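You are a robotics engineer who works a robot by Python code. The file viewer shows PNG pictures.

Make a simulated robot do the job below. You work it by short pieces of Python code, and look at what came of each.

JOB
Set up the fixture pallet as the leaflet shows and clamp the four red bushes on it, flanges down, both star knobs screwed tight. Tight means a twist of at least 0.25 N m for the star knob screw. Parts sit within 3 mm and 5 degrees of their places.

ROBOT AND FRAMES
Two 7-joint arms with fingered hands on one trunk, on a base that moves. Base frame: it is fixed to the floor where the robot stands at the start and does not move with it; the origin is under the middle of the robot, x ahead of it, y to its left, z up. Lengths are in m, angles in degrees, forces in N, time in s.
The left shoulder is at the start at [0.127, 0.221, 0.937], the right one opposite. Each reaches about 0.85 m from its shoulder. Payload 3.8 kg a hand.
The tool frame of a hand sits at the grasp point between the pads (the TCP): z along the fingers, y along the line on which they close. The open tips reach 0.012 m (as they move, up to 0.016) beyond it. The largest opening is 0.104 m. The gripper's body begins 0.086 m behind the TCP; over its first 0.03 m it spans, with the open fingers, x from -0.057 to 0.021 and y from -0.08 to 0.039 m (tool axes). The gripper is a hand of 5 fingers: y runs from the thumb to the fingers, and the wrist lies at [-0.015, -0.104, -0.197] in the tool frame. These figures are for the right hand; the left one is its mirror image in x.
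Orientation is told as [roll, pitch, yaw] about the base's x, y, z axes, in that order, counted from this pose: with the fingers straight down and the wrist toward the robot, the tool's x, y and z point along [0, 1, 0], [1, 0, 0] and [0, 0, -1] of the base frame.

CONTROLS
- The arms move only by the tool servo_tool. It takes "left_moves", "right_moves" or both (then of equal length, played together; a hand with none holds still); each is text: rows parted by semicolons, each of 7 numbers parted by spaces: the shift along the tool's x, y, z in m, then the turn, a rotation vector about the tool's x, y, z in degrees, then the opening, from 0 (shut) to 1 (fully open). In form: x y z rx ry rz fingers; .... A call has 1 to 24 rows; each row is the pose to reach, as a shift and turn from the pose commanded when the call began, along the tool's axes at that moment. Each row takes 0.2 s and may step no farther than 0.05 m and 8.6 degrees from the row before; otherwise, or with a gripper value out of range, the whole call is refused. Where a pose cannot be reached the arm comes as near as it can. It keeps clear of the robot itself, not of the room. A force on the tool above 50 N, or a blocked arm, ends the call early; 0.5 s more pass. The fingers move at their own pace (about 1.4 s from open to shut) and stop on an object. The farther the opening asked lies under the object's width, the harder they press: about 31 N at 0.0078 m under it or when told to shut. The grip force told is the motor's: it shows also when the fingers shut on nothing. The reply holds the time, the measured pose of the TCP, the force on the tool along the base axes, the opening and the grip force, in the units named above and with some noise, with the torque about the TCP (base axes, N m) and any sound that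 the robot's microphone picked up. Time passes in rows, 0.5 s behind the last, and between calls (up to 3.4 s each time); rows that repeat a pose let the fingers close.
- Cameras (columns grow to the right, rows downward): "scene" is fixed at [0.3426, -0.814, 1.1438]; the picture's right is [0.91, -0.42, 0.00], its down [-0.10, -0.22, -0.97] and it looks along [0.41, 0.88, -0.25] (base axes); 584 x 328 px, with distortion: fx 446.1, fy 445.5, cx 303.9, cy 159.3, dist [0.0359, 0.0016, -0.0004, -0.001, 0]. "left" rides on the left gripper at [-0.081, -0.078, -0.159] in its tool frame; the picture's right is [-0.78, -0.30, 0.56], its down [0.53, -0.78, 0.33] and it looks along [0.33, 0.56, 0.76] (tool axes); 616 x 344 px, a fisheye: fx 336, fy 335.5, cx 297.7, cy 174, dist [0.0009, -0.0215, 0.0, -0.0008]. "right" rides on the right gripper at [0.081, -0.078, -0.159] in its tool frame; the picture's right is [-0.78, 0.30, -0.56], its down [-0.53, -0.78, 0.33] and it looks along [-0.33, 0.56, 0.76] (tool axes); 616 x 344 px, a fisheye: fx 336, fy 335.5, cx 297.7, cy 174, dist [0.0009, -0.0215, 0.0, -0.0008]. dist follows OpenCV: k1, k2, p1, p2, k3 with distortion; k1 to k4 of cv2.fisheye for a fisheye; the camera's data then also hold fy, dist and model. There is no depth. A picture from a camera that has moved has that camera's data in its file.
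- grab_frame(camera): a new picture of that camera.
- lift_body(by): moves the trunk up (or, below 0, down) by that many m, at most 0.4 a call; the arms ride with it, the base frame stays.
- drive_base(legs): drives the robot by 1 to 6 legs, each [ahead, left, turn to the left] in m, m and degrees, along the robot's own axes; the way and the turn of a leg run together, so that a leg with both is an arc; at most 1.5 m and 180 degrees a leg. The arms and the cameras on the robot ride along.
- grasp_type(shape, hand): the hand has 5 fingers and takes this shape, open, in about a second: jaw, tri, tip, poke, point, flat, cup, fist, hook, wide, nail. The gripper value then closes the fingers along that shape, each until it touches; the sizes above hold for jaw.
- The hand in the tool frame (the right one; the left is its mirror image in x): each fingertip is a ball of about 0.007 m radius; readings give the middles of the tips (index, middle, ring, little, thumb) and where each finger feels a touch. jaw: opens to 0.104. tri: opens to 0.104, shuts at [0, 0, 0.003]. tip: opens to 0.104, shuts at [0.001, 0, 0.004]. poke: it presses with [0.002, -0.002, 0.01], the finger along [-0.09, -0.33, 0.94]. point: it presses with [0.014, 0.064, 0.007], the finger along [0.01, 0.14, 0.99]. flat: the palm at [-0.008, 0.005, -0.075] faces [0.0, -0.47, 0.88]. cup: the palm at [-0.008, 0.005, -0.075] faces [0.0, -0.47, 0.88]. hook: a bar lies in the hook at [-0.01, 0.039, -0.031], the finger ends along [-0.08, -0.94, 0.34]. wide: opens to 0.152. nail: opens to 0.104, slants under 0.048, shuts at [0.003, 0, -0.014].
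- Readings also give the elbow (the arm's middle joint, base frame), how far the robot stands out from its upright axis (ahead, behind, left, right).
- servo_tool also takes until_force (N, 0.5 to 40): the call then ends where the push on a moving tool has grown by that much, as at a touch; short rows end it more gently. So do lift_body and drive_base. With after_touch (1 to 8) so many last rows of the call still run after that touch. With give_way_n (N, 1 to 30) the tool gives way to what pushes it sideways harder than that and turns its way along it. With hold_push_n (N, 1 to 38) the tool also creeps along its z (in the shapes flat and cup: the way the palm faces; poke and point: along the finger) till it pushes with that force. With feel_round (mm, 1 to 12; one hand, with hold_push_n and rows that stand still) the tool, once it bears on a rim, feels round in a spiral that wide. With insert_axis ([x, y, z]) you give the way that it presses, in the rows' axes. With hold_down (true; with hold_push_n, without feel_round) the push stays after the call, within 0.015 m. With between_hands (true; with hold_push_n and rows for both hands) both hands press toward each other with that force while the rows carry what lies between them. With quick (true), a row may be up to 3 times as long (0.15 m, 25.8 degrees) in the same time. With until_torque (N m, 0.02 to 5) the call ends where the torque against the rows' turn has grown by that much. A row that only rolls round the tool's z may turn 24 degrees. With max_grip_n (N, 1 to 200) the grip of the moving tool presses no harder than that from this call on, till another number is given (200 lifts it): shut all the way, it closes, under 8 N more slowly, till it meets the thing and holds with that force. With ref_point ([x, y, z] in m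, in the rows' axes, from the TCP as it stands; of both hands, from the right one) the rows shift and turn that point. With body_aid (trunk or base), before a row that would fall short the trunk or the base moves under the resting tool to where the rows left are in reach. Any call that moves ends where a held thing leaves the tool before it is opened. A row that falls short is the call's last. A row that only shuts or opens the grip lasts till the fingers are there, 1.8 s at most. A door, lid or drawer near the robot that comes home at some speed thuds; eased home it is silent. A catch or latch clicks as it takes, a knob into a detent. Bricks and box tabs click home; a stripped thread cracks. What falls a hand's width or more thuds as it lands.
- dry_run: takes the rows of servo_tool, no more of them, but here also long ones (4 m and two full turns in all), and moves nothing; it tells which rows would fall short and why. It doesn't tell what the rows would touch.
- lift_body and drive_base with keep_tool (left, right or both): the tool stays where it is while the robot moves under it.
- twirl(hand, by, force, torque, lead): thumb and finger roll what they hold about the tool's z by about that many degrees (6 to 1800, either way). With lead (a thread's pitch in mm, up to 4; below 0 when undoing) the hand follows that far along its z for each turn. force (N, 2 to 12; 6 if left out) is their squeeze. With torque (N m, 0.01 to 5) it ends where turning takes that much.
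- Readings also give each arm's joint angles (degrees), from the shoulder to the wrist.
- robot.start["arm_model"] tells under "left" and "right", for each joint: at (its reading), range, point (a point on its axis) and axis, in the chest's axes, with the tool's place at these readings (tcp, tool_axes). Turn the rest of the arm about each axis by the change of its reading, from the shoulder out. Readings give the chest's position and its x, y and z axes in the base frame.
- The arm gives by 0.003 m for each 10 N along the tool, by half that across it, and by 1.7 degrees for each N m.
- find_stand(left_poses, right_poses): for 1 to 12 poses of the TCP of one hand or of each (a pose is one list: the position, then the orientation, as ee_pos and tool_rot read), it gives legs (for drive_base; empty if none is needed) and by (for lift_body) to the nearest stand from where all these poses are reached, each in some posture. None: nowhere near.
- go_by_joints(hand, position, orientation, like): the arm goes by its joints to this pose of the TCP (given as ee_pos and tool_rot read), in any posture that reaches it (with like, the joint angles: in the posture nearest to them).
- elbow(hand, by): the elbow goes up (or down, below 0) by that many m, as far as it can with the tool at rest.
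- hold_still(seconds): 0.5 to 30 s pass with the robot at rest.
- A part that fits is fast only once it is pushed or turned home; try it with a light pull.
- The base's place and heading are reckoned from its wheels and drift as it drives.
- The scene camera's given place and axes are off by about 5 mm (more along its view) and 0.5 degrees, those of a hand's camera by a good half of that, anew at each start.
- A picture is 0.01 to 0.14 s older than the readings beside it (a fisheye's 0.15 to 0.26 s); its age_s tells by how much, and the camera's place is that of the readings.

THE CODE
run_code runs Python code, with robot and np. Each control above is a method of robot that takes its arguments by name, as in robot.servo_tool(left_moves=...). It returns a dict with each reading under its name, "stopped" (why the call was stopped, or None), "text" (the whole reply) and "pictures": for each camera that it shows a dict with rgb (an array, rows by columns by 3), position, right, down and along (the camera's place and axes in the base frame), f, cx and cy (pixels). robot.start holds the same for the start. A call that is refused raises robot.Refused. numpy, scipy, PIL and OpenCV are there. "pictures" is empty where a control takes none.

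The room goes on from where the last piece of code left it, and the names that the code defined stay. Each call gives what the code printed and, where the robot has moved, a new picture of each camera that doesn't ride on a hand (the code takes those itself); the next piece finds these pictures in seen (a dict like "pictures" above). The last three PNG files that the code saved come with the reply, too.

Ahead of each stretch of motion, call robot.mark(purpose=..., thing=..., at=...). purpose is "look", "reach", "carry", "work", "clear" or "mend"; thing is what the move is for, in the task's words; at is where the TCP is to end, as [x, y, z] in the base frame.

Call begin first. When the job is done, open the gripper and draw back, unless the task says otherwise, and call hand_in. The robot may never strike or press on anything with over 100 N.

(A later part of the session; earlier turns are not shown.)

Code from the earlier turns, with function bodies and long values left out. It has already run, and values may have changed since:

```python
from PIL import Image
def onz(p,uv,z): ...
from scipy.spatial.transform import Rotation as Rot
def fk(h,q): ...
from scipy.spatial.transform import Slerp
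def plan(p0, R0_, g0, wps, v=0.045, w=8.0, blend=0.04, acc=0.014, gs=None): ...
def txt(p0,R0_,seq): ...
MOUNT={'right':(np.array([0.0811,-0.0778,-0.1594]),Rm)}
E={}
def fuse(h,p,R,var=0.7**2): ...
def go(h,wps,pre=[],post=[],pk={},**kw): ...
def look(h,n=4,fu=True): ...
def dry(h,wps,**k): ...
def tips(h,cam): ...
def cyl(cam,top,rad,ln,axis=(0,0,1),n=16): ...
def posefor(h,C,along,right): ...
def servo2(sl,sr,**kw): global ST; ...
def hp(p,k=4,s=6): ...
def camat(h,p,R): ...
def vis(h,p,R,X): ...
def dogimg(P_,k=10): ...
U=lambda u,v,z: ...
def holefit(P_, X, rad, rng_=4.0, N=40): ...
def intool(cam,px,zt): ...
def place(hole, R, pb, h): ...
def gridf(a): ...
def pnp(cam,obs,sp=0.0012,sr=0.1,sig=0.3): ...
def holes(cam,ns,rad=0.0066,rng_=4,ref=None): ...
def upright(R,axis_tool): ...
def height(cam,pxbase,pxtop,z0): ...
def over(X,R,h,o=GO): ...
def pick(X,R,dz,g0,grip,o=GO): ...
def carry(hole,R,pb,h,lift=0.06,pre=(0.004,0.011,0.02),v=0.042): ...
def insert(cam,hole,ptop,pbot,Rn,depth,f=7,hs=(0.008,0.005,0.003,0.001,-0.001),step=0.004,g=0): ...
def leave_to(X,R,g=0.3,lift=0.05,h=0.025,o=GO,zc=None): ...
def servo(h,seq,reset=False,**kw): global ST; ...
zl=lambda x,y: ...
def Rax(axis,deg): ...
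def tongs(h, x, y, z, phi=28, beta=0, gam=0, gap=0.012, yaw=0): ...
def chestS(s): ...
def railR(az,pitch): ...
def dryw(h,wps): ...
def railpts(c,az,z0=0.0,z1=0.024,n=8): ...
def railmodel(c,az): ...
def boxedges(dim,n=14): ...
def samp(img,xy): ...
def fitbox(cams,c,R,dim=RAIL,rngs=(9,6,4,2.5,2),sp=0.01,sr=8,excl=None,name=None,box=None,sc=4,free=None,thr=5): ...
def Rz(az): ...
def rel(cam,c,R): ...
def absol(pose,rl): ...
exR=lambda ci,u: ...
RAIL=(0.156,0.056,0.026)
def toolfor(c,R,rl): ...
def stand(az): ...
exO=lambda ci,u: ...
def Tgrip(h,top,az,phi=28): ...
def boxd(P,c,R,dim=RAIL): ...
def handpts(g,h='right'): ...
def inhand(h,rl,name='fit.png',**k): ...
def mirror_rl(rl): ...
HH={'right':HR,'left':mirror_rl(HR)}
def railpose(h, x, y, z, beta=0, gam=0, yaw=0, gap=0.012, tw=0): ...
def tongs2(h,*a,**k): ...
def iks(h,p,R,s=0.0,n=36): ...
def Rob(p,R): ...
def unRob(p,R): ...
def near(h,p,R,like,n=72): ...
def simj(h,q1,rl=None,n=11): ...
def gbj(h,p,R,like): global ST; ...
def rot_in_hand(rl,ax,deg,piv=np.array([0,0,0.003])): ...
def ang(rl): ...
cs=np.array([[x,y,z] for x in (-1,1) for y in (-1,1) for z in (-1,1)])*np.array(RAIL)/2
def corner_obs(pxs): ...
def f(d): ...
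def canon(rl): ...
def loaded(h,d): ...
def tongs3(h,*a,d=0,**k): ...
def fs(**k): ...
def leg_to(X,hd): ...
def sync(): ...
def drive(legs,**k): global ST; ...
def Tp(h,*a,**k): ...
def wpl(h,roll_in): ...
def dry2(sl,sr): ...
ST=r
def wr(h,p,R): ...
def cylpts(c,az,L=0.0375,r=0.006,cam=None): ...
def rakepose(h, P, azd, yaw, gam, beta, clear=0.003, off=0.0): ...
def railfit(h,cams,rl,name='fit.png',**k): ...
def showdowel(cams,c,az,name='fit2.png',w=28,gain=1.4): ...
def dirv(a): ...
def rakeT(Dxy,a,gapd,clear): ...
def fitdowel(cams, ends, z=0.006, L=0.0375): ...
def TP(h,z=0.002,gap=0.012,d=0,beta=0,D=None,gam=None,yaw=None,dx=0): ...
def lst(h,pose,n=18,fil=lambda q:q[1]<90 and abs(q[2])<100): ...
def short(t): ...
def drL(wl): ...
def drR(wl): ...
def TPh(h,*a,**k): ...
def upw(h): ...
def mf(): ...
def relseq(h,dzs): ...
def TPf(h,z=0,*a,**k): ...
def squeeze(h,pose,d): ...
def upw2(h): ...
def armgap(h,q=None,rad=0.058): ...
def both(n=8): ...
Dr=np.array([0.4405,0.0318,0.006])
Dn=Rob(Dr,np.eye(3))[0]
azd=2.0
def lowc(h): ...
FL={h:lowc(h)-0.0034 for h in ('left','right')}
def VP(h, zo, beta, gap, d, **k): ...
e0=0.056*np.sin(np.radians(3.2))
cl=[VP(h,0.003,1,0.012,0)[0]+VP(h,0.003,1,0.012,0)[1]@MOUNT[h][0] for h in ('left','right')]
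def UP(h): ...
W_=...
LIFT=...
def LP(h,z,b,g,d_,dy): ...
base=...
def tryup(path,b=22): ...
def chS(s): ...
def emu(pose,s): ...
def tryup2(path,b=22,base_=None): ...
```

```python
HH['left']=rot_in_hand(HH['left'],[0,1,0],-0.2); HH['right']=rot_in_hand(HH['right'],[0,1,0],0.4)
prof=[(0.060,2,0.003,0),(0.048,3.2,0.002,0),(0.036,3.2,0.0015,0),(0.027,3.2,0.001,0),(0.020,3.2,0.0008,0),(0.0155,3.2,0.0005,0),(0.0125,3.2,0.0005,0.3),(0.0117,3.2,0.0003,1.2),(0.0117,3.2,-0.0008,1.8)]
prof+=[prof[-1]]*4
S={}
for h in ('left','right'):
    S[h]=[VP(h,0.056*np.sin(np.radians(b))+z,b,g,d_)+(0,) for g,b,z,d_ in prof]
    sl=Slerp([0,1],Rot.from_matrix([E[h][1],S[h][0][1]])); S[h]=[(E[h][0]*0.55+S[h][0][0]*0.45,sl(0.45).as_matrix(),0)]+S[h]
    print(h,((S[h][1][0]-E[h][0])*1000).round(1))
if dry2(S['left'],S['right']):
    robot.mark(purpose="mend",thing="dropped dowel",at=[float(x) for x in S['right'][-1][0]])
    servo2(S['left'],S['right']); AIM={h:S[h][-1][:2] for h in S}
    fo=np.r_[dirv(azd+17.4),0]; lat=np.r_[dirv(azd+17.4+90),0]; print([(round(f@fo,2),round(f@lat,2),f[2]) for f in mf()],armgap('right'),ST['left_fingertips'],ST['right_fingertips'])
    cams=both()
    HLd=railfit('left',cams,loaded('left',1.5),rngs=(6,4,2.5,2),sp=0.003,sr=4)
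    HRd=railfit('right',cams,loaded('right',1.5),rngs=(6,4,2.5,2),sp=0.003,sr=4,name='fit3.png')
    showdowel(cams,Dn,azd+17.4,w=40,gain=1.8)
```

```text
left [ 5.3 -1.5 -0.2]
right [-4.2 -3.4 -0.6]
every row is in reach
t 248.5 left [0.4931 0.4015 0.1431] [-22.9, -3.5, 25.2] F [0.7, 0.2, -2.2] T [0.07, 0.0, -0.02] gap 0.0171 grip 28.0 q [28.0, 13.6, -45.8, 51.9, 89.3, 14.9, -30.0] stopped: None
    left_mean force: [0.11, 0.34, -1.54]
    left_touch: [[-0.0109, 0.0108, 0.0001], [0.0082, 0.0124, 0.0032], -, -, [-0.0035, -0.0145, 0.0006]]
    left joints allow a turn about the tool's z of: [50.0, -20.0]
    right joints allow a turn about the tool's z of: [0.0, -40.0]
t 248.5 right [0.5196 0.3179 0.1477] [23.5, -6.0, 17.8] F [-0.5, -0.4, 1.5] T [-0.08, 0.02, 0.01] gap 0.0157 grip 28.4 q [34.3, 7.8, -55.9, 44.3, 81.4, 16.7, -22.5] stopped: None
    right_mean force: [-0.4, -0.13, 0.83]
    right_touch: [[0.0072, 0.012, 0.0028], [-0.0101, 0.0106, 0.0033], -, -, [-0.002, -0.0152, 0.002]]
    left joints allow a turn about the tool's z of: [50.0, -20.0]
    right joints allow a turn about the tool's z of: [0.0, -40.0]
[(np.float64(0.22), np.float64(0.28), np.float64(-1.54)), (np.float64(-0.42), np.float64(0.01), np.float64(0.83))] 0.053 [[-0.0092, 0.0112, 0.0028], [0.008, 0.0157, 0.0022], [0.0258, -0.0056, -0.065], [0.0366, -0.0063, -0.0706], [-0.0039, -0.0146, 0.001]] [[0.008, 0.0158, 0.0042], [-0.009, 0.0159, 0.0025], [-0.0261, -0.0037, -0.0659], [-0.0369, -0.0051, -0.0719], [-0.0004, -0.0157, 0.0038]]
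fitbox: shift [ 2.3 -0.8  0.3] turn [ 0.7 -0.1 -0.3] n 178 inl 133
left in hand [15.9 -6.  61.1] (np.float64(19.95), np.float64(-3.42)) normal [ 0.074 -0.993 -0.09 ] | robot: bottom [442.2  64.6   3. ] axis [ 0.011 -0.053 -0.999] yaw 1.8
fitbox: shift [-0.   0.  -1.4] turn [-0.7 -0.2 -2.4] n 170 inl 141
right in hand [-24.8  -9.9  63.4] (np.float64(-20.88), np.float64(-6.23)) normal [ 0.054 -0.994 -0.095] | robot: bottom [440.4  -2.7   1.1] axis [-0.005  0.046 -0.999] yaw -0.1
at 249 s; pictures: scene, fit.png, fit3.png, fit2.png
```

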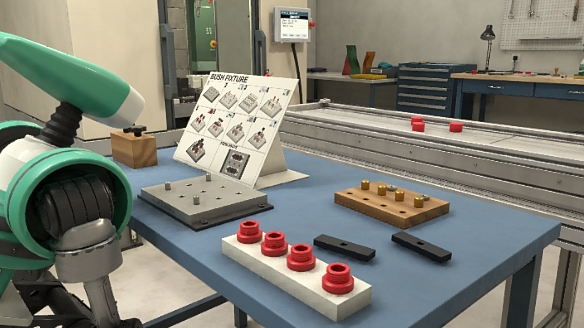

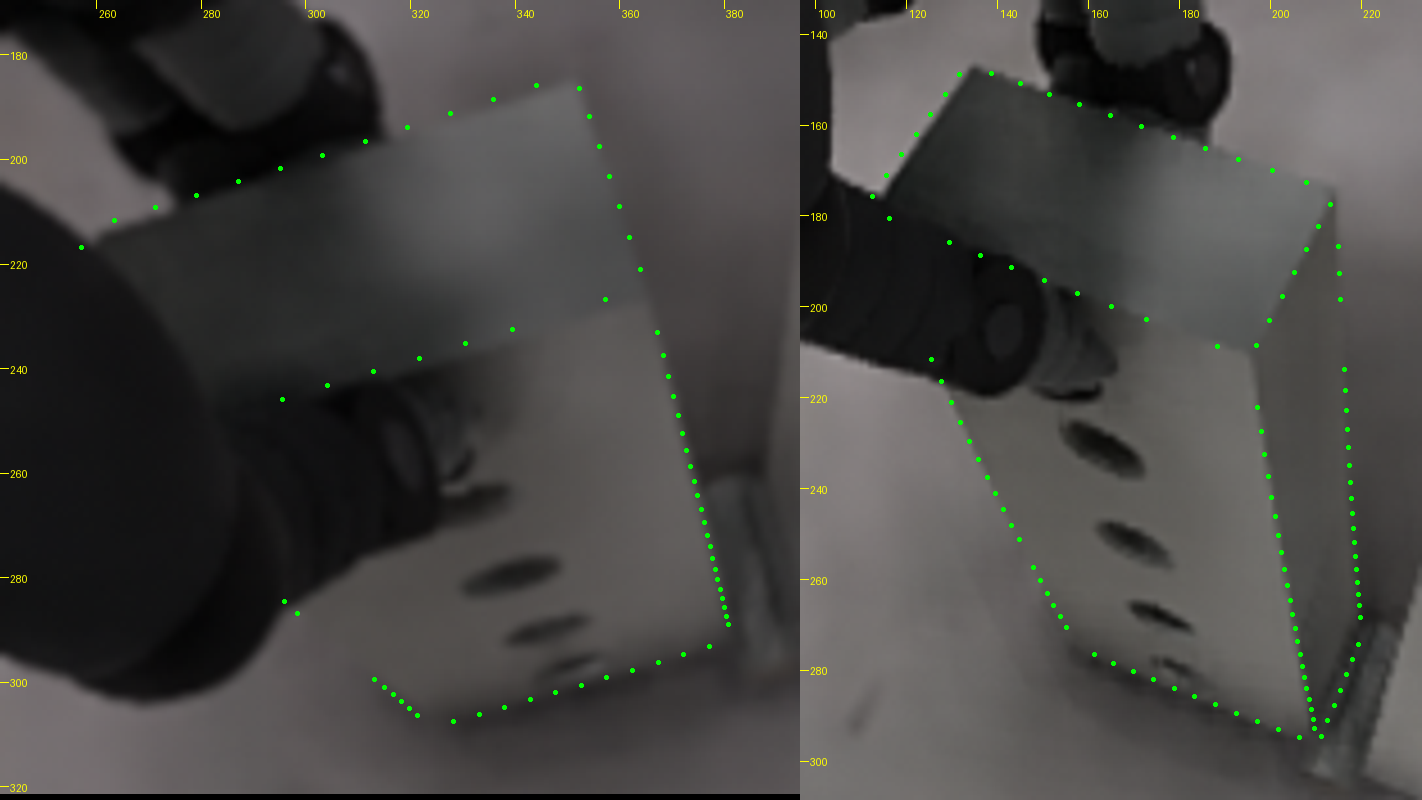

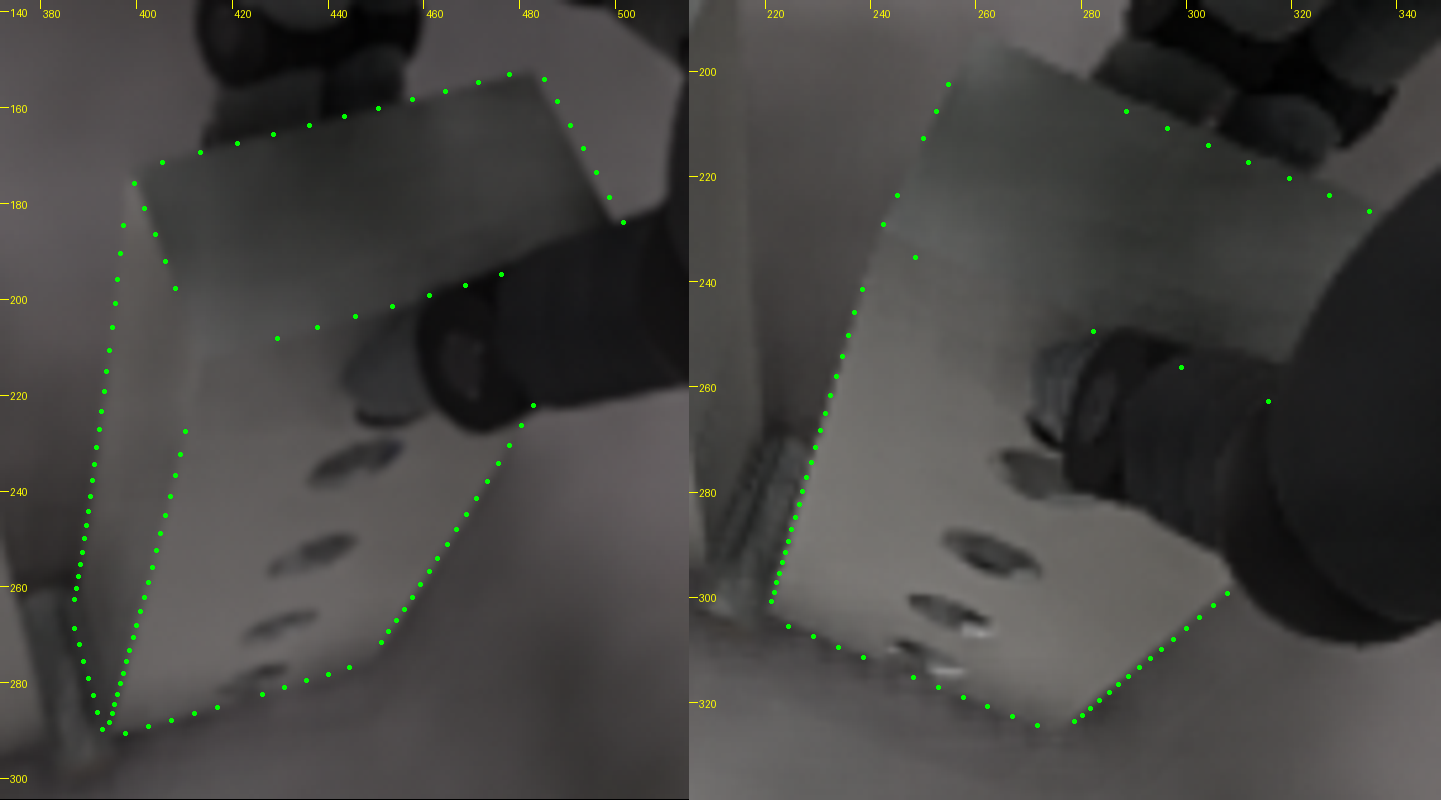

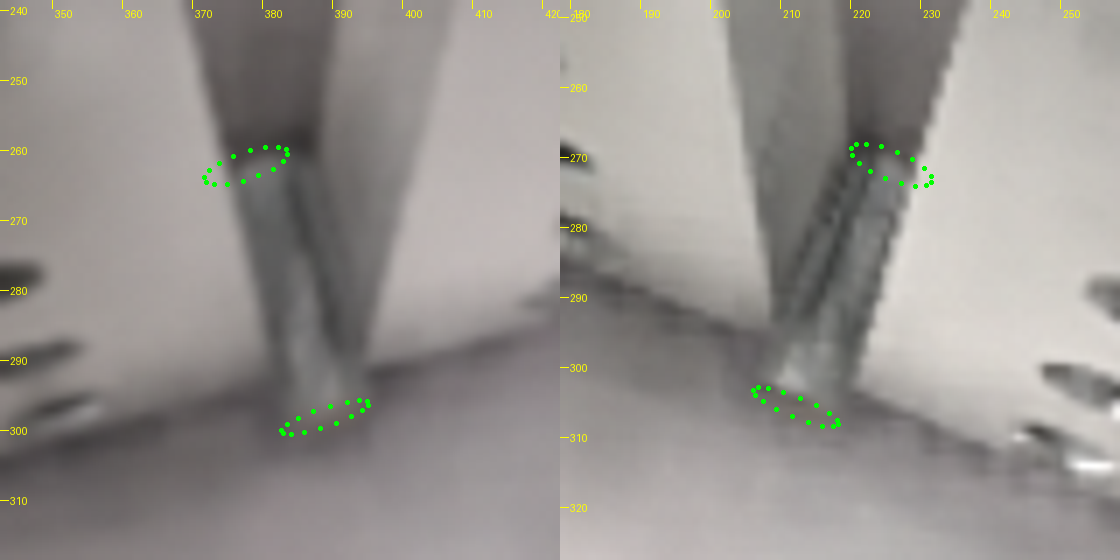

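```python
PIV={'left':np.array([-0.004,0,0.0025]),'right':np.array([-0.0012,0,0.003])}
def loaded(h,d): return rot_in_hand(HH[h],[0,1,0],d if h=='left' else -d,piv=PIV[h])
ZO={'left':-0.0008,'right':0.0}
S={}
for h in ('left','right'):
    E[h]=AIM[h]
    L2=LIFT+[LIFT[-1][:3]+(12.4,LIFT[-1][4])]*3
    S[h]=[LP(h,z+ZO[h],b,g,d_,dy)+(0,) for z,b,g,d_,dy in L2]
if dry2(S['left'],S['right']):
    robot.mark(purpose="mend",thing="dropped dowel",at=[float(x) for x in S['right'][-1][0]])
    servo2(S['left'],S['right']); AIM={h:S[h][-1][:2] for h in S}
    print([(round(f@fo,2),round(f@lat,2),f[2]) for f in mf()],armgap('right'),ST['left_fingertips'],ST['right_fingertips'])
    cams=both()
    HLd=railfit('left',cams,loaded('left',12.4),rngs=(8,6,4,2.5,2),sp=0.003,sr=4)
    HRd=railfit('right',cams,loaded('right',12.4),rngs=(8,6,4,2.5,2),sp=0.003,sr=4,name='fit3.png')
    Dv=Rob(Dr+np.array([0,-0.038,0.078+e0-0.006+0.016]),np.eye(3))[0]
    showdowel(cams,Dv,azd+17.4,w=50,gain=1.6)
```

```text
every row is in reach
t 252.3 left [0.4918 0.3981 0.2001] [-52.3, -1.7, 26.0] F [0.0, 0.5, -2.1] T [0.09, 0.04, -0.01] gap 0.018 grip 28.2 q [42.3, 27.4, -81.7, 51.2, 58.9, 34.4, 49.1] stopped: None
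    left_mean force: [0.06, 0.28, -2.63]
    left_touch: [[-0.0091, 0.0106, -0.0009], [0.01, 0.0116, 0.0022], -, -, [-0.0018, -0.015, -0.0003]]
    left joints allow a turn about the tool's z of: [20.0, -20.0]
    right joints allow a turn about the tool's z of: [30.0, -10.0]
t 252.3 right [0.5457 0.2435 0.2059] [53.3, -5.0, 15.6] F [-1.2, -0.3, -1.6] T [-0.07, -0.01, 0.0] gap 0.0146 grip 27.9 q [48.6, 26.8, -92.1, 45.7, 54.3, 40.6, 57.1] stopped: None
    right_mean force: [0.01, -0.32, -2.77]
    right_touch: [[0.0094, 0.0121, 0.0031], [-0.0099, 0.0113, 0.0032], -, -, [-0.0016, -0.016, 0.0022]]
    left joints allow a turn about the tool's z of: [20.0, -20.0]
    right joints allow a turn about the tool's z of: [30.0, -10.0]
[(np.float64(0.15), np.float64(0.24), np.float64(-2.63)), (np.float64(-0.1), np.float64(-0.31), np.float64(-2.77))] 0.02 [[-0.0089, 0.011, 0.0032], [0.0108, 0.0157, 0.0025], [0.0258, -0.0056, -0.065], [0.0366, -0.0063, -0.0706], [-0.0019, -0.0155, 0.0022]] [[0.0089, 0.015, 0.004], [-0.0101, 0.0144, 0.0036], [-0.0261, -0.0037, -0.0659], [-0.0369, -0.0051, -0.0719], [-0.0004, -0.0157, 0.0038]]
fitbox: shift [ 3.2 -3.3 -1. ] turn [-2.  -0.4  1.4] n 164 inl 147
left in hand [26.3 -6.3 59.6] (np.float64(28.27), np.float64(-3.71)) normal [ 0.029 -0.996 -0.089] | robot: bottom [442.5  13.4  71.7] axis [ 0.026 -0.408 -0.913] yaw 3.7
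fitbox: shift [ 0.4  0.  -1.3] turn [-1.8 -1.2  1.5] n 156 inl 123
right in hand [-36.2  -9.5  57.4] (np.float64(-33.16), np.float64(-6.31)) normal [ 0.013 -0.992 -0.122] | robot: bottom [440.7 -34.8  68.3] axis [-0.013  0.342 -0.94 ] yaw 3.3
at 252 s; pictures: scene, fit.png, fit3.png, fit2.png
```

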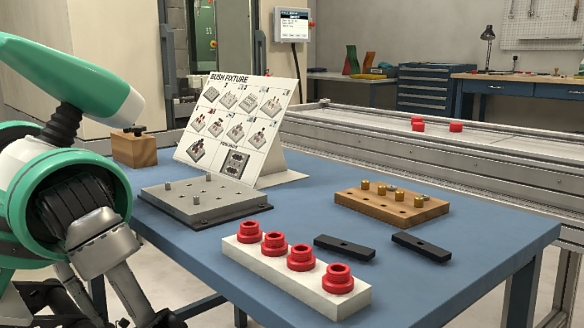

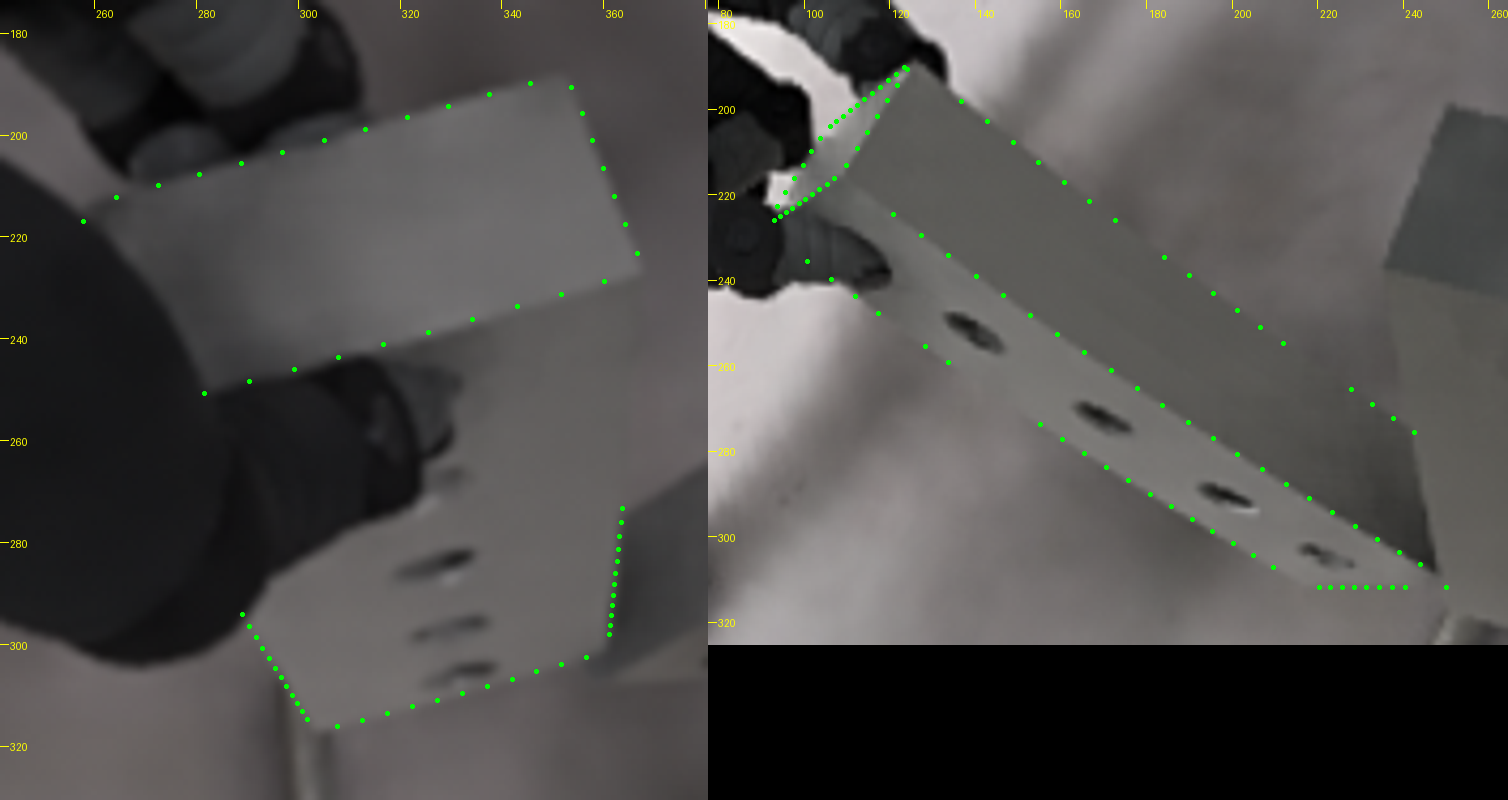

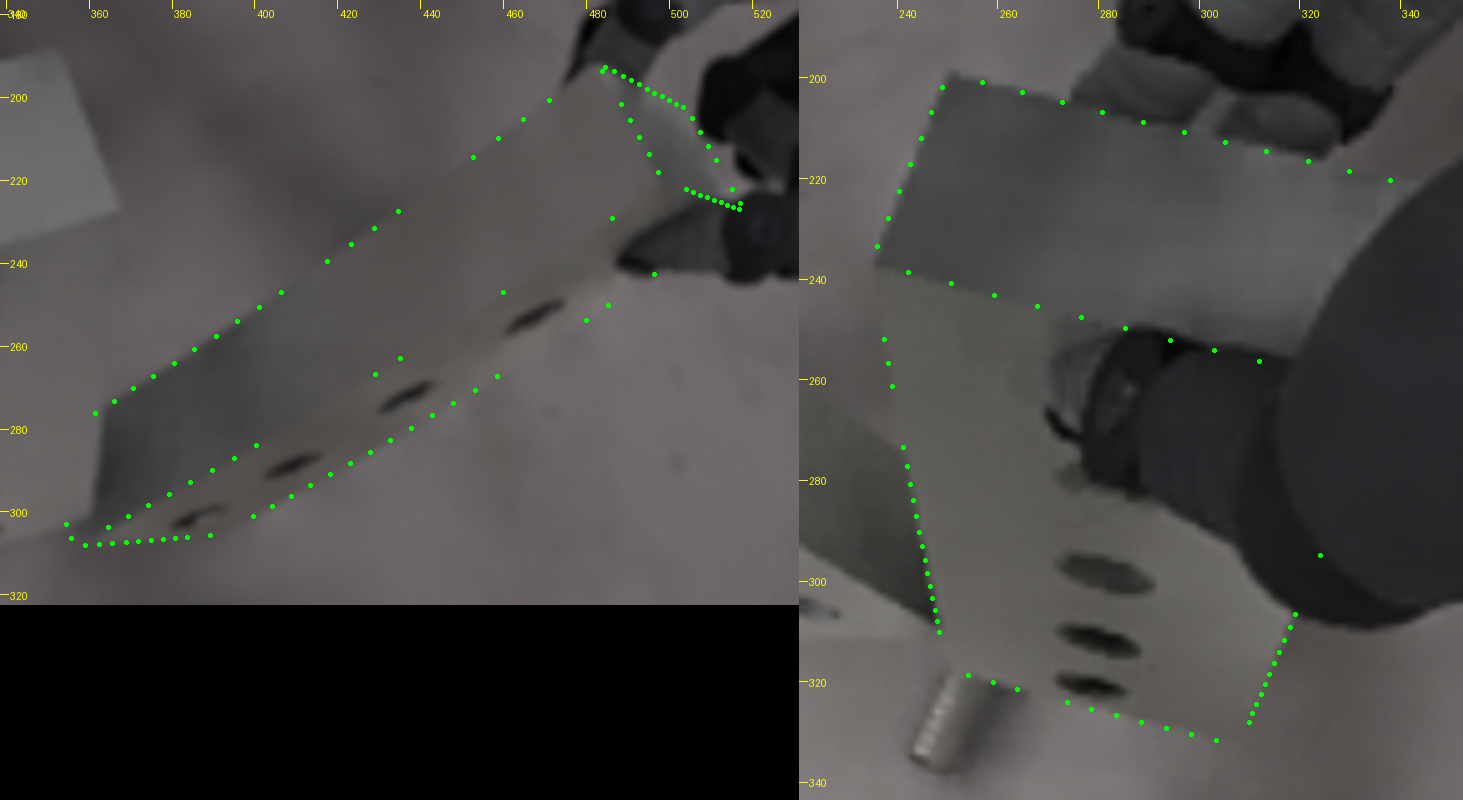

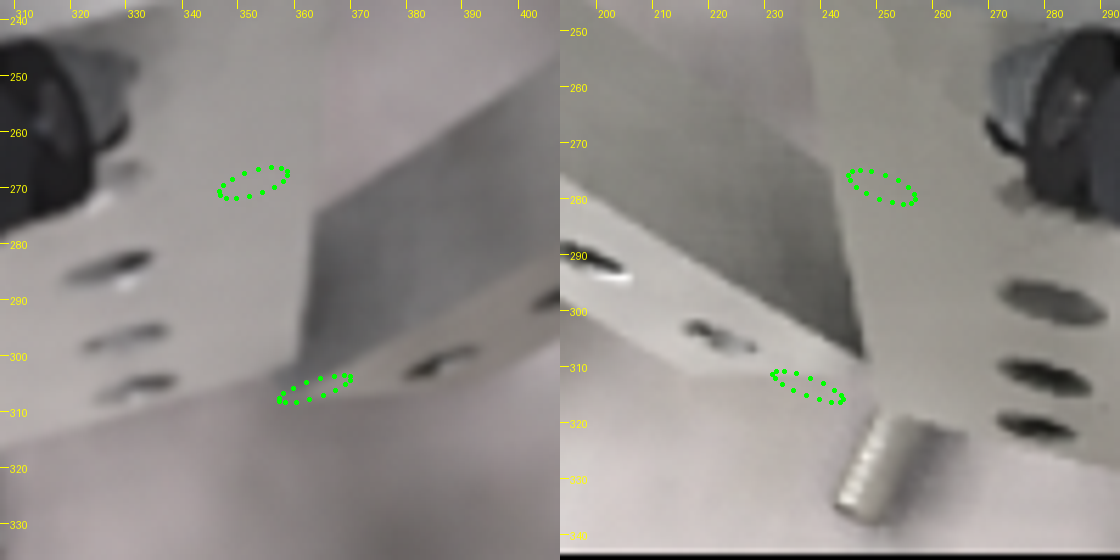

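```python
Image.fromarray(np.clip(1.4*np.r_[cams[0]['rgb'],cams[1]['rgb']],0,255).astype(np.uint8)).resize((1232,1376),Image.LANCZOS).save('lr.png')
print([unRob(onz(cams[1],e,0.006)[0],np.eye(3))[0] for e in [(247.3,335.5),(253.5,320)]])
print([k for k in robot.start.keys()])
```

```text
[array([0.4229, 0.0245, 0.006 ]), array([0.4435, 0.0242, 0.006 ])]
['stopped', 'text', 'time_s', 'left_ee_pos', 'left_tool_rot', 'left_force', 'left_ft_torque', 'left_finger_gap', 'left_gripper_force', 'left_shape', 'left_fingertips', 'left_joint angles', 'left_elbow', 'right_ee_pos', 'right_tool_rot', 'right_force', 'right_ft_torque', 'right_finger_gap', 'right_gripper_force', 'right_shape', 'right_fingertips', 'right_joint angles', 'right_elbow', 'trunk travel left (down, up)', 'robot x, y, heading', 'stands out', 'chest position', 'chest axes', 'pictures', 'arm_model']
at 252 s; pictures: lr.png
```

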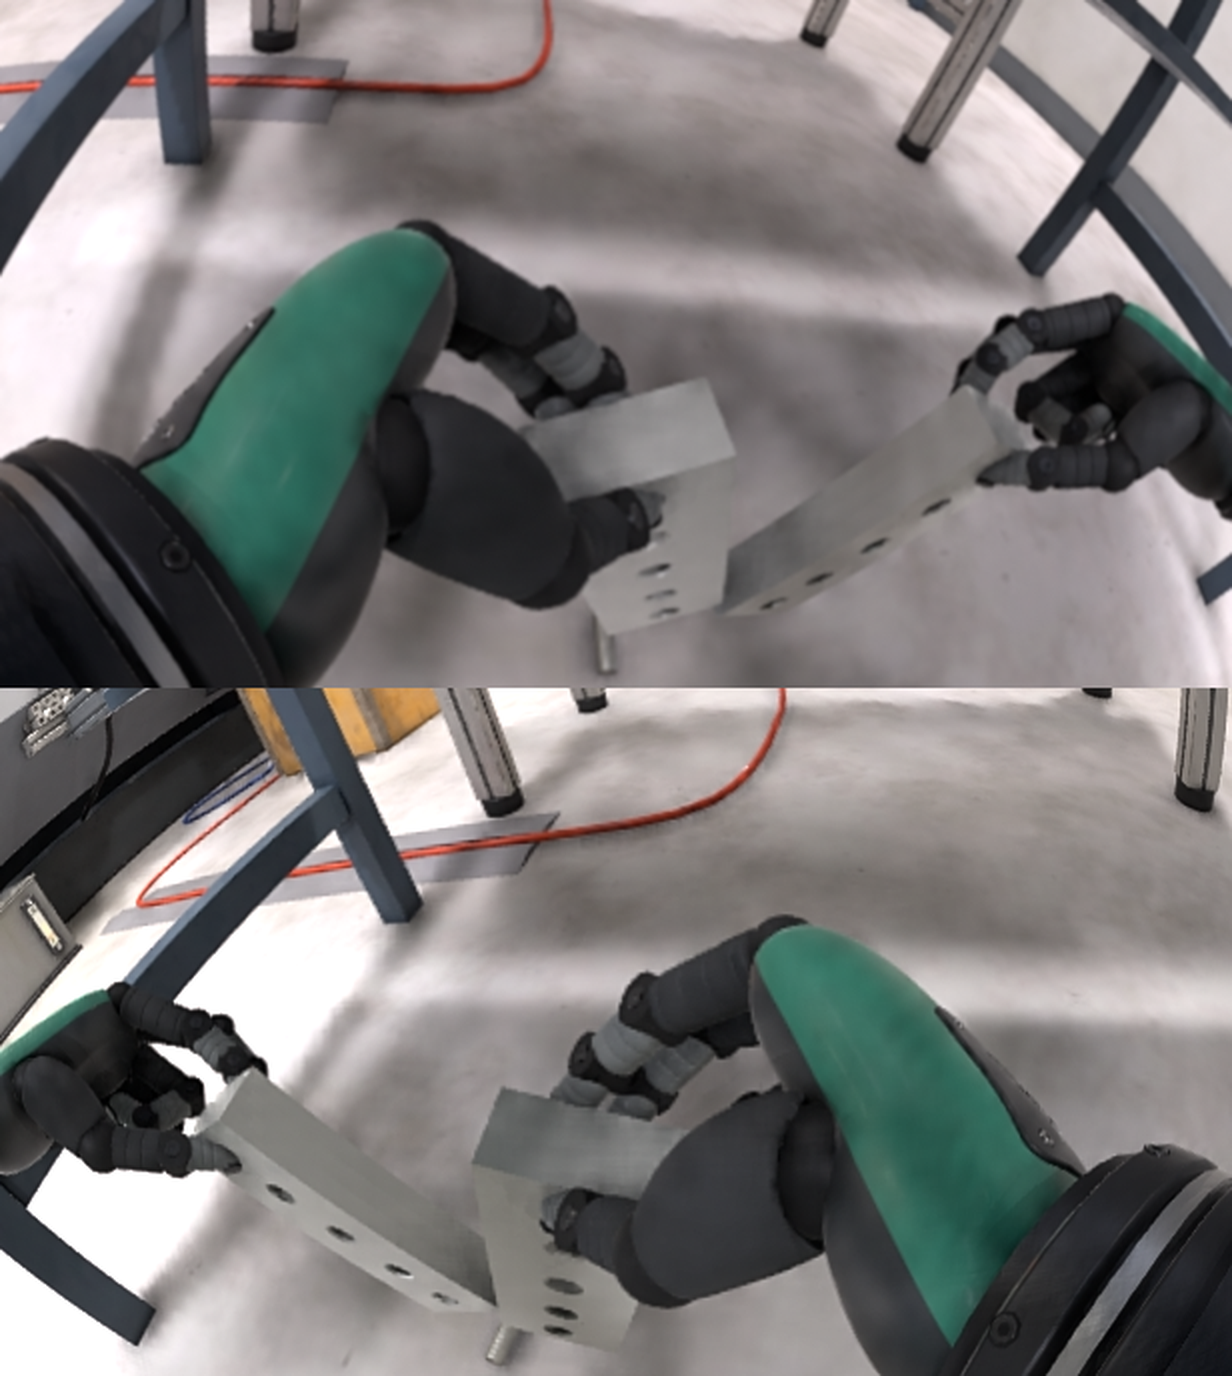

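```python
HH['left']=rot_in_hand(HLd,[0,1,0],-3.5,piv=PIV['left']); HH['right']=rot_in_hand(HRd,[0,1,0],4,piv=PIV['right'])
Dr=np.array([0.4417,0.0244,0.006]); Dn=Rob(Dr,np.eye(3))[0]; azd=-1.0
def rakeR(Dxy,a,gapd,clear,gam): return Rob(*toolfor(*rakepose('right',Dxy+(0.0188+gapd)*dirv(a),a,a,gam,0,clear=clear),HH['right']))
PK=np.array([0.45,0.105,0])
def PKp(z): return TP('left',z,0,D=PK,gam=0,yaw=0)
sl_=plan(*E['left'],0,[TP('left',0.05,0,beta=8,D=np.array([0.448,0.075,0]),gam=0,yaw=0)+(0,),PKp(0.008)+(0,)],v=0.025,w=4,acc=0.008,blend=0.03)
sr_=plan(*E['right'],0,[TP('right',0.06,0,beta=12,D=np.array([0.465,-0.015,0]),gam=-2,yaw=0)+(0,),rakeR(Dr[:2],azd,0.014,0.025,-6)+(0,),rakeR(Dr[:2],azd,0.012,0.004,-6)+(0,)],v=0.02,w=3.5,acc=0.006,blend=0.02)
print(len(sl_),len(sr_),[round(wr('right',*unRob(*s[:2]))[1],3) for s in sr_])
for x in (0.44,0.40,0.345):
    print(x,[ (g,wr('right',*unRob(*rakeR(np.array([x,0.024]),0,0,0.002,g)))) for g in (-6,-12)])
n=max(len(sl_),len(sr_))
for i in range(n):
    a=sl_[min(i,len(sl_)-1)]; b=sr_[min(i,len(sr_)-1)]
    ca,Ra=absol(a[:2],HH['left']); cb,Rb=absol(b[:2],HH['right'])
    print(i,(boxd(ca+boxedges(RAIL,10)[:,:3]@Ra.T,cb,Rb).min()*1000).round(0),np.linalg.norm(a[0]+a[1]@MOUNT['left'][0]-b[0]-b[1]@MOUNT['right'][0]).round(3),end=' | ')
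dry2(sl_,sr_)
```

```text
10 13 [np.float64(0.592), np.float64(0.588), np.float64(0.583), np.float64(0.578), np.float64(0.574), np.float64(0.575), np.float64(0.578), np.float64(0.582), np.float64(0.588), np.float64(0.594), np.float64(0.604), np.float64(0.613), np.float64(0.618)]
0.44 [(-6, (array([ 0.3777, -0.0793,  0.3139]), np.float64(0.6152370453401378))), (-12, (array([ 0.4105, -0.0793,  0.3233]), np.float64(0.6194835986056104)))]
0.4 [(-6, (array([ 0.3377, -0.0793,  0.3139]), np.float64(0.6019037457431844))), (-12, (array([ 0.3705, -0.0793,  0.3233]), np.float64(0.6040783423460556)))]
0.345 [(-6, (array([ 0.2827, -0.0793,  0.3139]), np.float64(0.5875363203779781))), (-12, (array([ 0.3155, -0.0793,  0.3233]), np.float64(0.5867008406957374)))]
0 -9.0 0.298 | 1 1.0 0.291 | 2 19.0 0.279 | 3 39.0 0.266 | 4 59.0 0.252 | 5 67.0 0.23 | 6 71.0 0.205 | 7 74.0 0.181 | 8 71.0 0.157 | 9 63.0 0.137 | 10 55.0 0.123 | 11 54.0 0.12 | 12 54.0 0.12 | every row is in reach
at 252 s; pictures: scene
```

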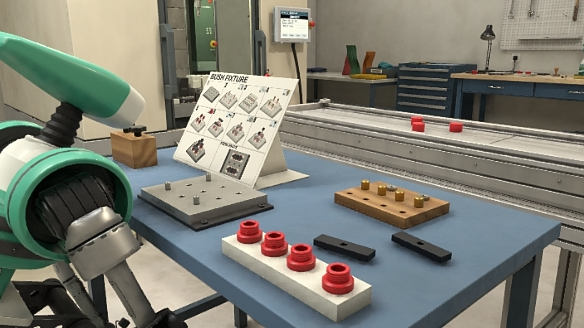

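```python
import inspect
print(len(sl_),len(sr_)); dry2(sl_,sr_)
for h,s in (('left',sl_),('right',sr_)):
    print(h)
    for p,R,g in s:
        pr,Rr=unRob(p,R); c=pr+Rr@HH[h][0]; Rl=Rr@HH[h][1]; P=c+cs@Rl.T; lo=P[P[:,2].argmin()]
        print('  tcp',pr.round(3),'low',lo.round(4),'wr',np.round(wr(h,pr,Rr)[0],3),round(wr(h,pr,Rr)[1],4),g)
print(Dr,azd,PK)
cl,cr=both(8)
Image.fromarray(np.hstack([cl['rgb'],cr['rgb']]).astype(np.uint8)).resize((1848,516)).save('both.png')
print(ST['text'])
```

```text
10 13
every row is in reach
left
  tcp [0.441 0.08  0.2  ] low [0.4293 0.0353 0.0609] wr [0.31  0.225 0.308] 0.5821 0.0
  tcp [0.442 0.085 0.198] low [0.4299 0.0467 0.0578] wr [0.312 0.227 0.312] 0.5785 0.0
  tcp [0.443 0.094 0.196] low [0.4308 0.0639 0.0536] wr [0.315 0.231 0.319] 0.5734 0.0
  tcp [0.445 0.103 0.194] low [0.4318 0.0819 0.0498] wr [0.319 0.233 0.325] 0.5685 0.0
  tcp [0.447 0.112 0.191] low [0.4329 0.1    0.0464] wr [0.322 0.235 0.331] 0.5641 0.0
  tcp [0.448 0.12  0.188] low [0.4339 0.1169 0.0423] wr [0.326 0.236 0.335] 0.5613 0.0
  tcp [0.45  0.128 0.181] low [0.435  0.1333 0.0354] wr [0.328 0.235 0.335] 0.562 0.0
  tcp [0.451 0.134 0.167] low [0.4361 0.148  0.0223] wr [0.329 0.232 0.327] 0.5695 0.0
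  tcp [0.451 0.137 0.157] low [0.4367 0.1567 0.0127] wr [0.33  0.228 0.321] 0.5758 0.0
  tcp [0.452 0.138 0.152] low [0.437 0.161 0.008] wr [0.33  0.226 0.317] 0.579 0.0
right
  tcp [ 0.447 -0.085  0.205] low [ 0.4312 -0.0532  0.0594] wr [ 0.327 -0.246  0.304] 0.5916 0.0
  tcp [ 0.451 -0.083  0.204] low [ 0.4346 -0.0559  0.0573] wr [ 0.33  -0.24   0.308] 0.588 0.0
  tcp [ 0.457 -0.08   0.202] low [ 0.4657 -0.059   0.0541] wr [ 0.335 -0.23   0.315] 0.5831 0.0
  tcp [ 0.463 -0.077  0.2  ] low [ 0.4709 -0.0636  0.051 ] wr [ 0.341 -0.219  0.322] 0.5782 0.0
  tcp [ 0.469 -0.073  0.198] low [ 0.4749 -0.0672  0.0484] wr [ 0.345 -0.206  0.328] 0.5737 0.0
  tcp [ 0.477 -0.059  0.193] low [ 0.481  -0.0598  0.0439] wr [ 0.355 -0.186  0.331] 0.5753 0.0
  tcp [ 0.483 -0.042  0.189] low [ 0.4849 -0.0484  0.0396] wr [ 0.362 -0.164  0.333] 0.5782 0.0
  tcp [ 0.488 -0.025  0.184] low [ 0.4888 -0.0369  0.0354] wr [ 0.37  -0.142  0.334] 0.5823 0.0
  tcp [ 0.494 -0.008  0.18 ] low [ 0.4927 -0.0255  0.0315] wr [ 0.378 -0.119  0.335] 0.5876 0.0
  tcp [0.5   0.008 0.176] low [ 0.4966 -0.014   0.0279] wr [ 0.385 -0.097  0.336] 0.594 0.0
  tcp [0.504 0.021 0.167] low [0.5    0.0504 0.0204] wr [ 0.391 -0.079  0.332] 0.6038 0.0
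  tcp [0.503 0.022 0.156] low [0.4994 0.0514 0.0095] wr [ 0.39  -0.078  0.321] 0.6134 0.0
  tcp [0.503 0.022 0.151] low [0.4988 0.0514 0.004 ] wr [ 0.39  -0.078  0.316] 0.6182 0.0
[0.4417 0.0244 0.006 ] -1.0 [0.45  0.105 0.   ]
time_s: 252.3
left_ee_pos: [0.4918, 0.3981, 0.2001]
left_tool_rot: [-52.3, -1.7, 26.0]
left_force: [0.0, 0.5, -2.1]
left_mean force: [0.06, 0.28, -2.63]
left_ft_torque: [0.09, 0.04, -0.01]
left_finger_gap: 0.018
left_gripper_force: 28.2
left_shape: tri
left_fingertips: [[-0.0089, 0.011, 0.0032], [0.0108, 0.0157, 0.0025], [0.0258, -0.0056, -0.065], [0.0366, -0.0063, -0.0706], [-0.0019, -0.0155, 0.0022]]
left_touch: [[-0.0091, 0.0106, -0.0009], [0.01, 0.0116, 0.0022], -, -, [-0.0018, -0.015, -0.0003]]
left_joint angles: [42.3, 27.4, -81.7, 51.2, 58.9, 34.4, 49.1]
left_elbow: [0.1994, 0.5671, 0.6041]
right_ee_pos: [0.5457, 0.2435, 0.2059]
right_tool_rot: [53.3, -5.0, 15.6]
right_force: [-1.2, -0.3, -1.6]
right_mean force: [0.01, -0.32, -2.77]
right_ft_torque: [-0.07, -0.01, 0.0]
right_finger_gap: 0.0146
right_gripper_force: 27.9
right_shape: tri
right_fingertips: [[0.0089, 0.015, 0.004], [-0.0101, 0.0144, 0.0036], [-0.0261, -0.0037, -0.0659], [-0.0369, -0.0051, -0.0719], [-0.0004, -0.0157, 0.0038]]
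right_touch: [[0.0094, 0.0121, 0.0031], [-0.0099, 0.0113, 0.0032], -, -, [-0.0016, -0.016, 0.0022]]
right_joint angles: [48.6, 26.8, -92.1, 45.7, 54.3, 40.6, 57.1]
right_elbow: [0.4178, -0.0521, 0.6104]
left joints allow a turn about the tool's z of: [20.0, -20.0]
right joints allow a turn about the tool's z of: [30.0, -10.0]
trunk travel left (down, up): [-0.001, 0.456]
robot x, y, heading: [0.0953, 0.193, 17.4]
stands out: [0.497, 0.387, 0.397, 0.388]
chest position: [0.21, 0.2281, 0.8909]
chest axes: [[0.8207, 0.2543, -0.5117], [-0.2959, 0.9552, 0.0], [0.4888, 0.1514, 0.8592]]
at 252 s; pictures: scene, both.png
```

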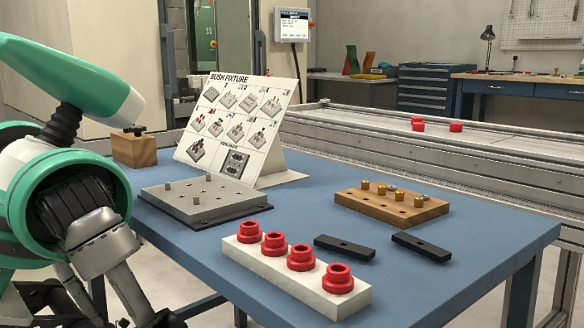

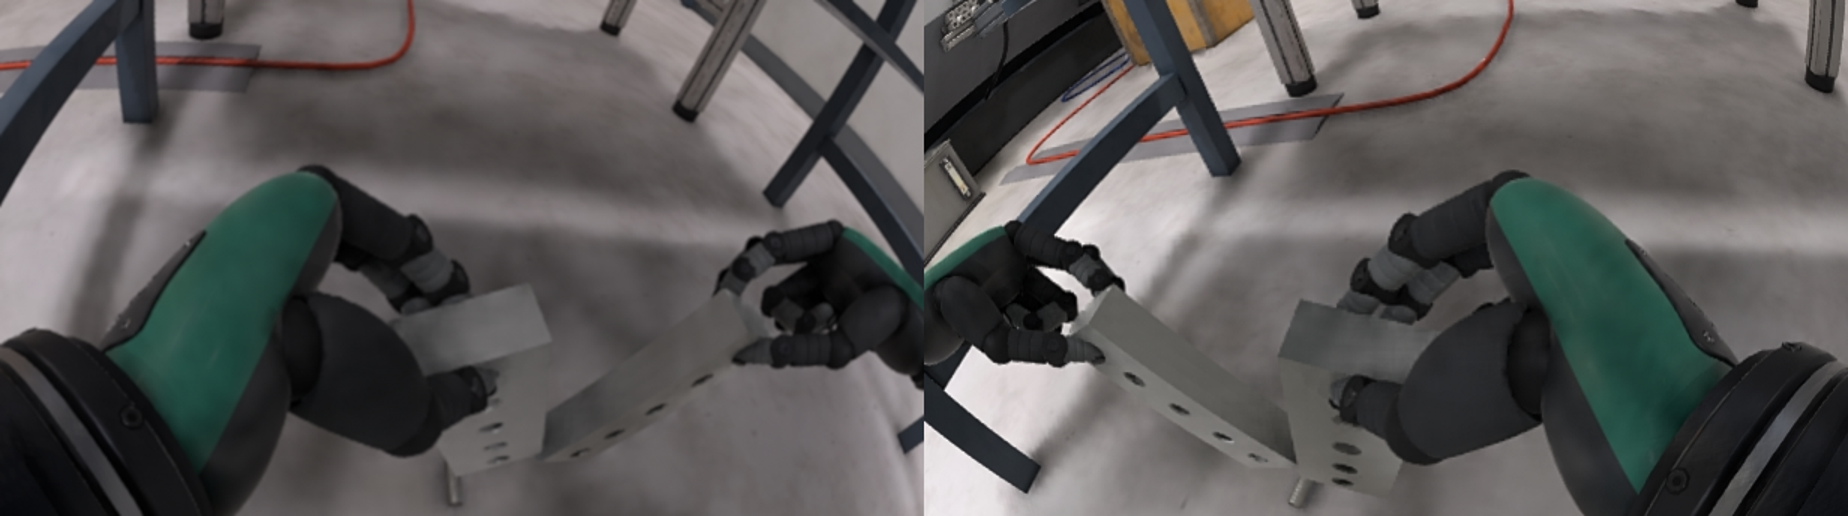

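```python
robot.mark(purpose='mend',thing='dropped steel dowel',at=[float(x) for x in sr_[-1][0]])
r=servo2(sl_+[sl_[-1]]*3,sr_+[sr_[-1]])
print(armgap('left'),armgap('right'))
cl,cr=both(8)
Image.fromarray(np.hstack([cl['rgb'],cr['rgb']]).astype(np.uint8)).resize((1848,516)).save('both.png')
showdowel((cl,cr),Dn,azd+17.4,w=60)
```

```text
t 255.8 left [0.4847 0.4609 0.1522] [-24.7, -3.3, 21.2] F [-0.9, 0.9, -1.2] T [-0.02, 0.01, 0.0] gap 0.0176 grip 27.8 q [33.2, 25.3, -56.7, 54.0, 74.6, 13.0, -2.7] stopped: None
    left_touch: [[-0.0091, 0.0118, 0.0005], [0.0097, 0.0126, 0.0022], -, -, [0.0009, -0.0151, -0.0002]]
    left joints allow a turn about the tool's z of: [40.0, 0.0]
    right joints allow a turn about the tool's z of: [0.0, 0.0]
t 255.8 right [0.5672 0.3651 0.1536] [28.7, -0.1, 13.1] F [0.5, 0.0, -2.8] T [0.01, -0.01, 0.01] gap 0.0149 grip 27.8 q [48.7, -1.7, -66.9, 24.7, 81.0, 13.3, -0.1] stopped: None
    right_touch: [[0.0071, 0.0121, 0.0028], [-0.0094, 0.0107, 0.0022], -, -, [-0.0014, -0.015, 0.0014]]
    left joints allow a turn about the tool's z of: [40.0, 0.0]
    right joints allow a turn about the tool's z of: [0.0, 0.0]
0.055 0.02
at 256 s; pictures: scene, both.png, fit2.png
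```

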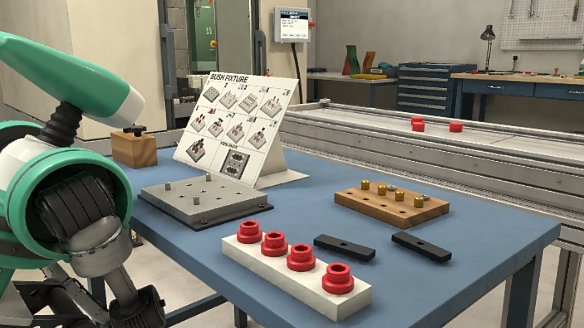

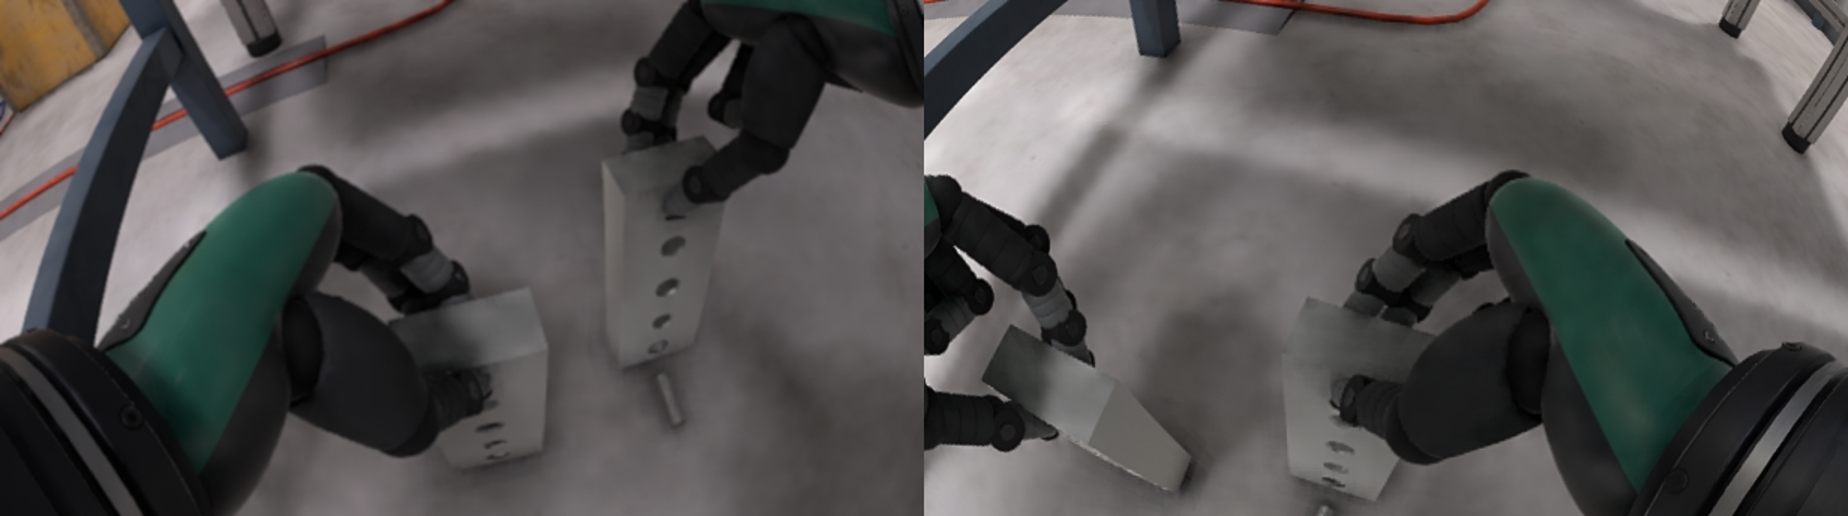

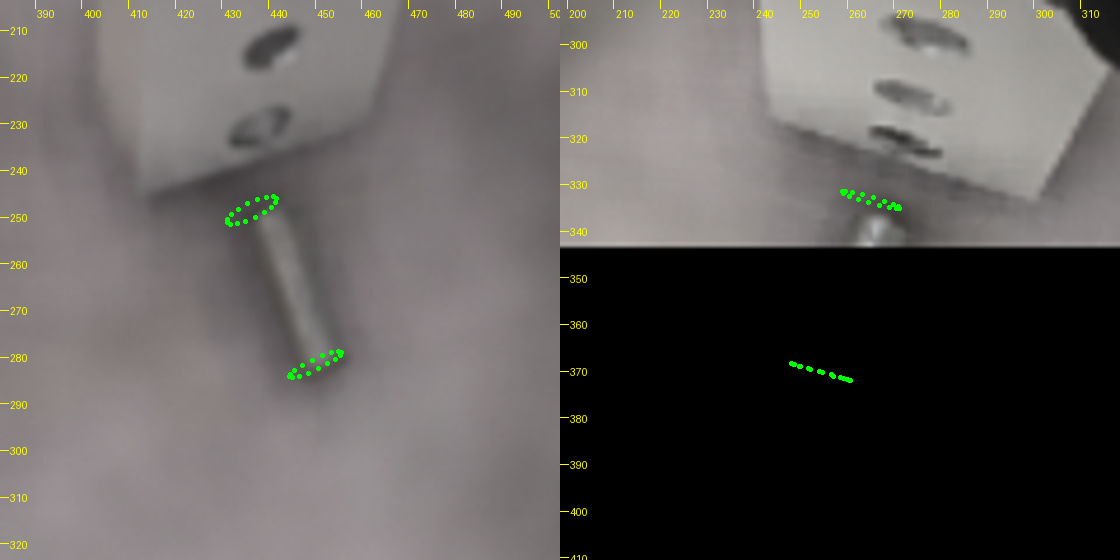

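```python
oR=railfit('right',(cl,cr),HH['right'],name='fit.png')
oL=railfit('left',(cl,cr),HH['left'],name='fit2.png')
print('old',(HH['right'][0]*1000).round(1),ang(HH['right']),(HH['left'][0]*1000).round(1),ang(HH['left']))
for h,o in (('right',oR),('left',oL)):
    c,R=unRob(*absol(E[h],o)); P=c+cs@R.T; print(h,(P[np.argsort(P[:,2])[:4]]*1000).round(1))
```

```text
fitbox: shift [-0.  -2.6 -0.2] turn [-1.4  0.2 -2.3] n 167 inl 148
right in hand [-34.5 -10.1  58.7] (np.float64(-30.25), np.float64(-6.89)) normal [ 0.047 -0.993 -0.111] | robot: bottom [482.8  19.5   7.8] axis [-0.119 -0.019 -0.993] yaw -3.6
fitbox: shift [ 0.2  4.  -1.7] turn [ 2.6  0.  -3.5] n 157 inl 124
left in hand [26.9 -4.7 61.4] (np.float64(27.16), np.float64(-2.72)) normal [ 0.095 -0.99  -0.101] | robot: bottom [450.9 139.9   8.6] axis [ 0.011  0.043 -0.999] yaw -3.7
old [-32.3  -9.5  59.7] (np.float64(-29.16), np.float64(-6.31)) [22.8 -6.3 61.3] (np.float64(24.77), np.float64(-3.71))
right [[497.3  46.6   5.5]
 [494.   -9.2   7. ]
 [471.6  48.3   8.6]
 [468.2  -7.6  10.1]]
left [[436.2 112.8   7.3]
 [462.1 111.1   7.5]
 [439.8 168.6   9.7]
 [465.7 166.9  10. ]]
at 256 s; pictures: fit.png, fit2.png
```

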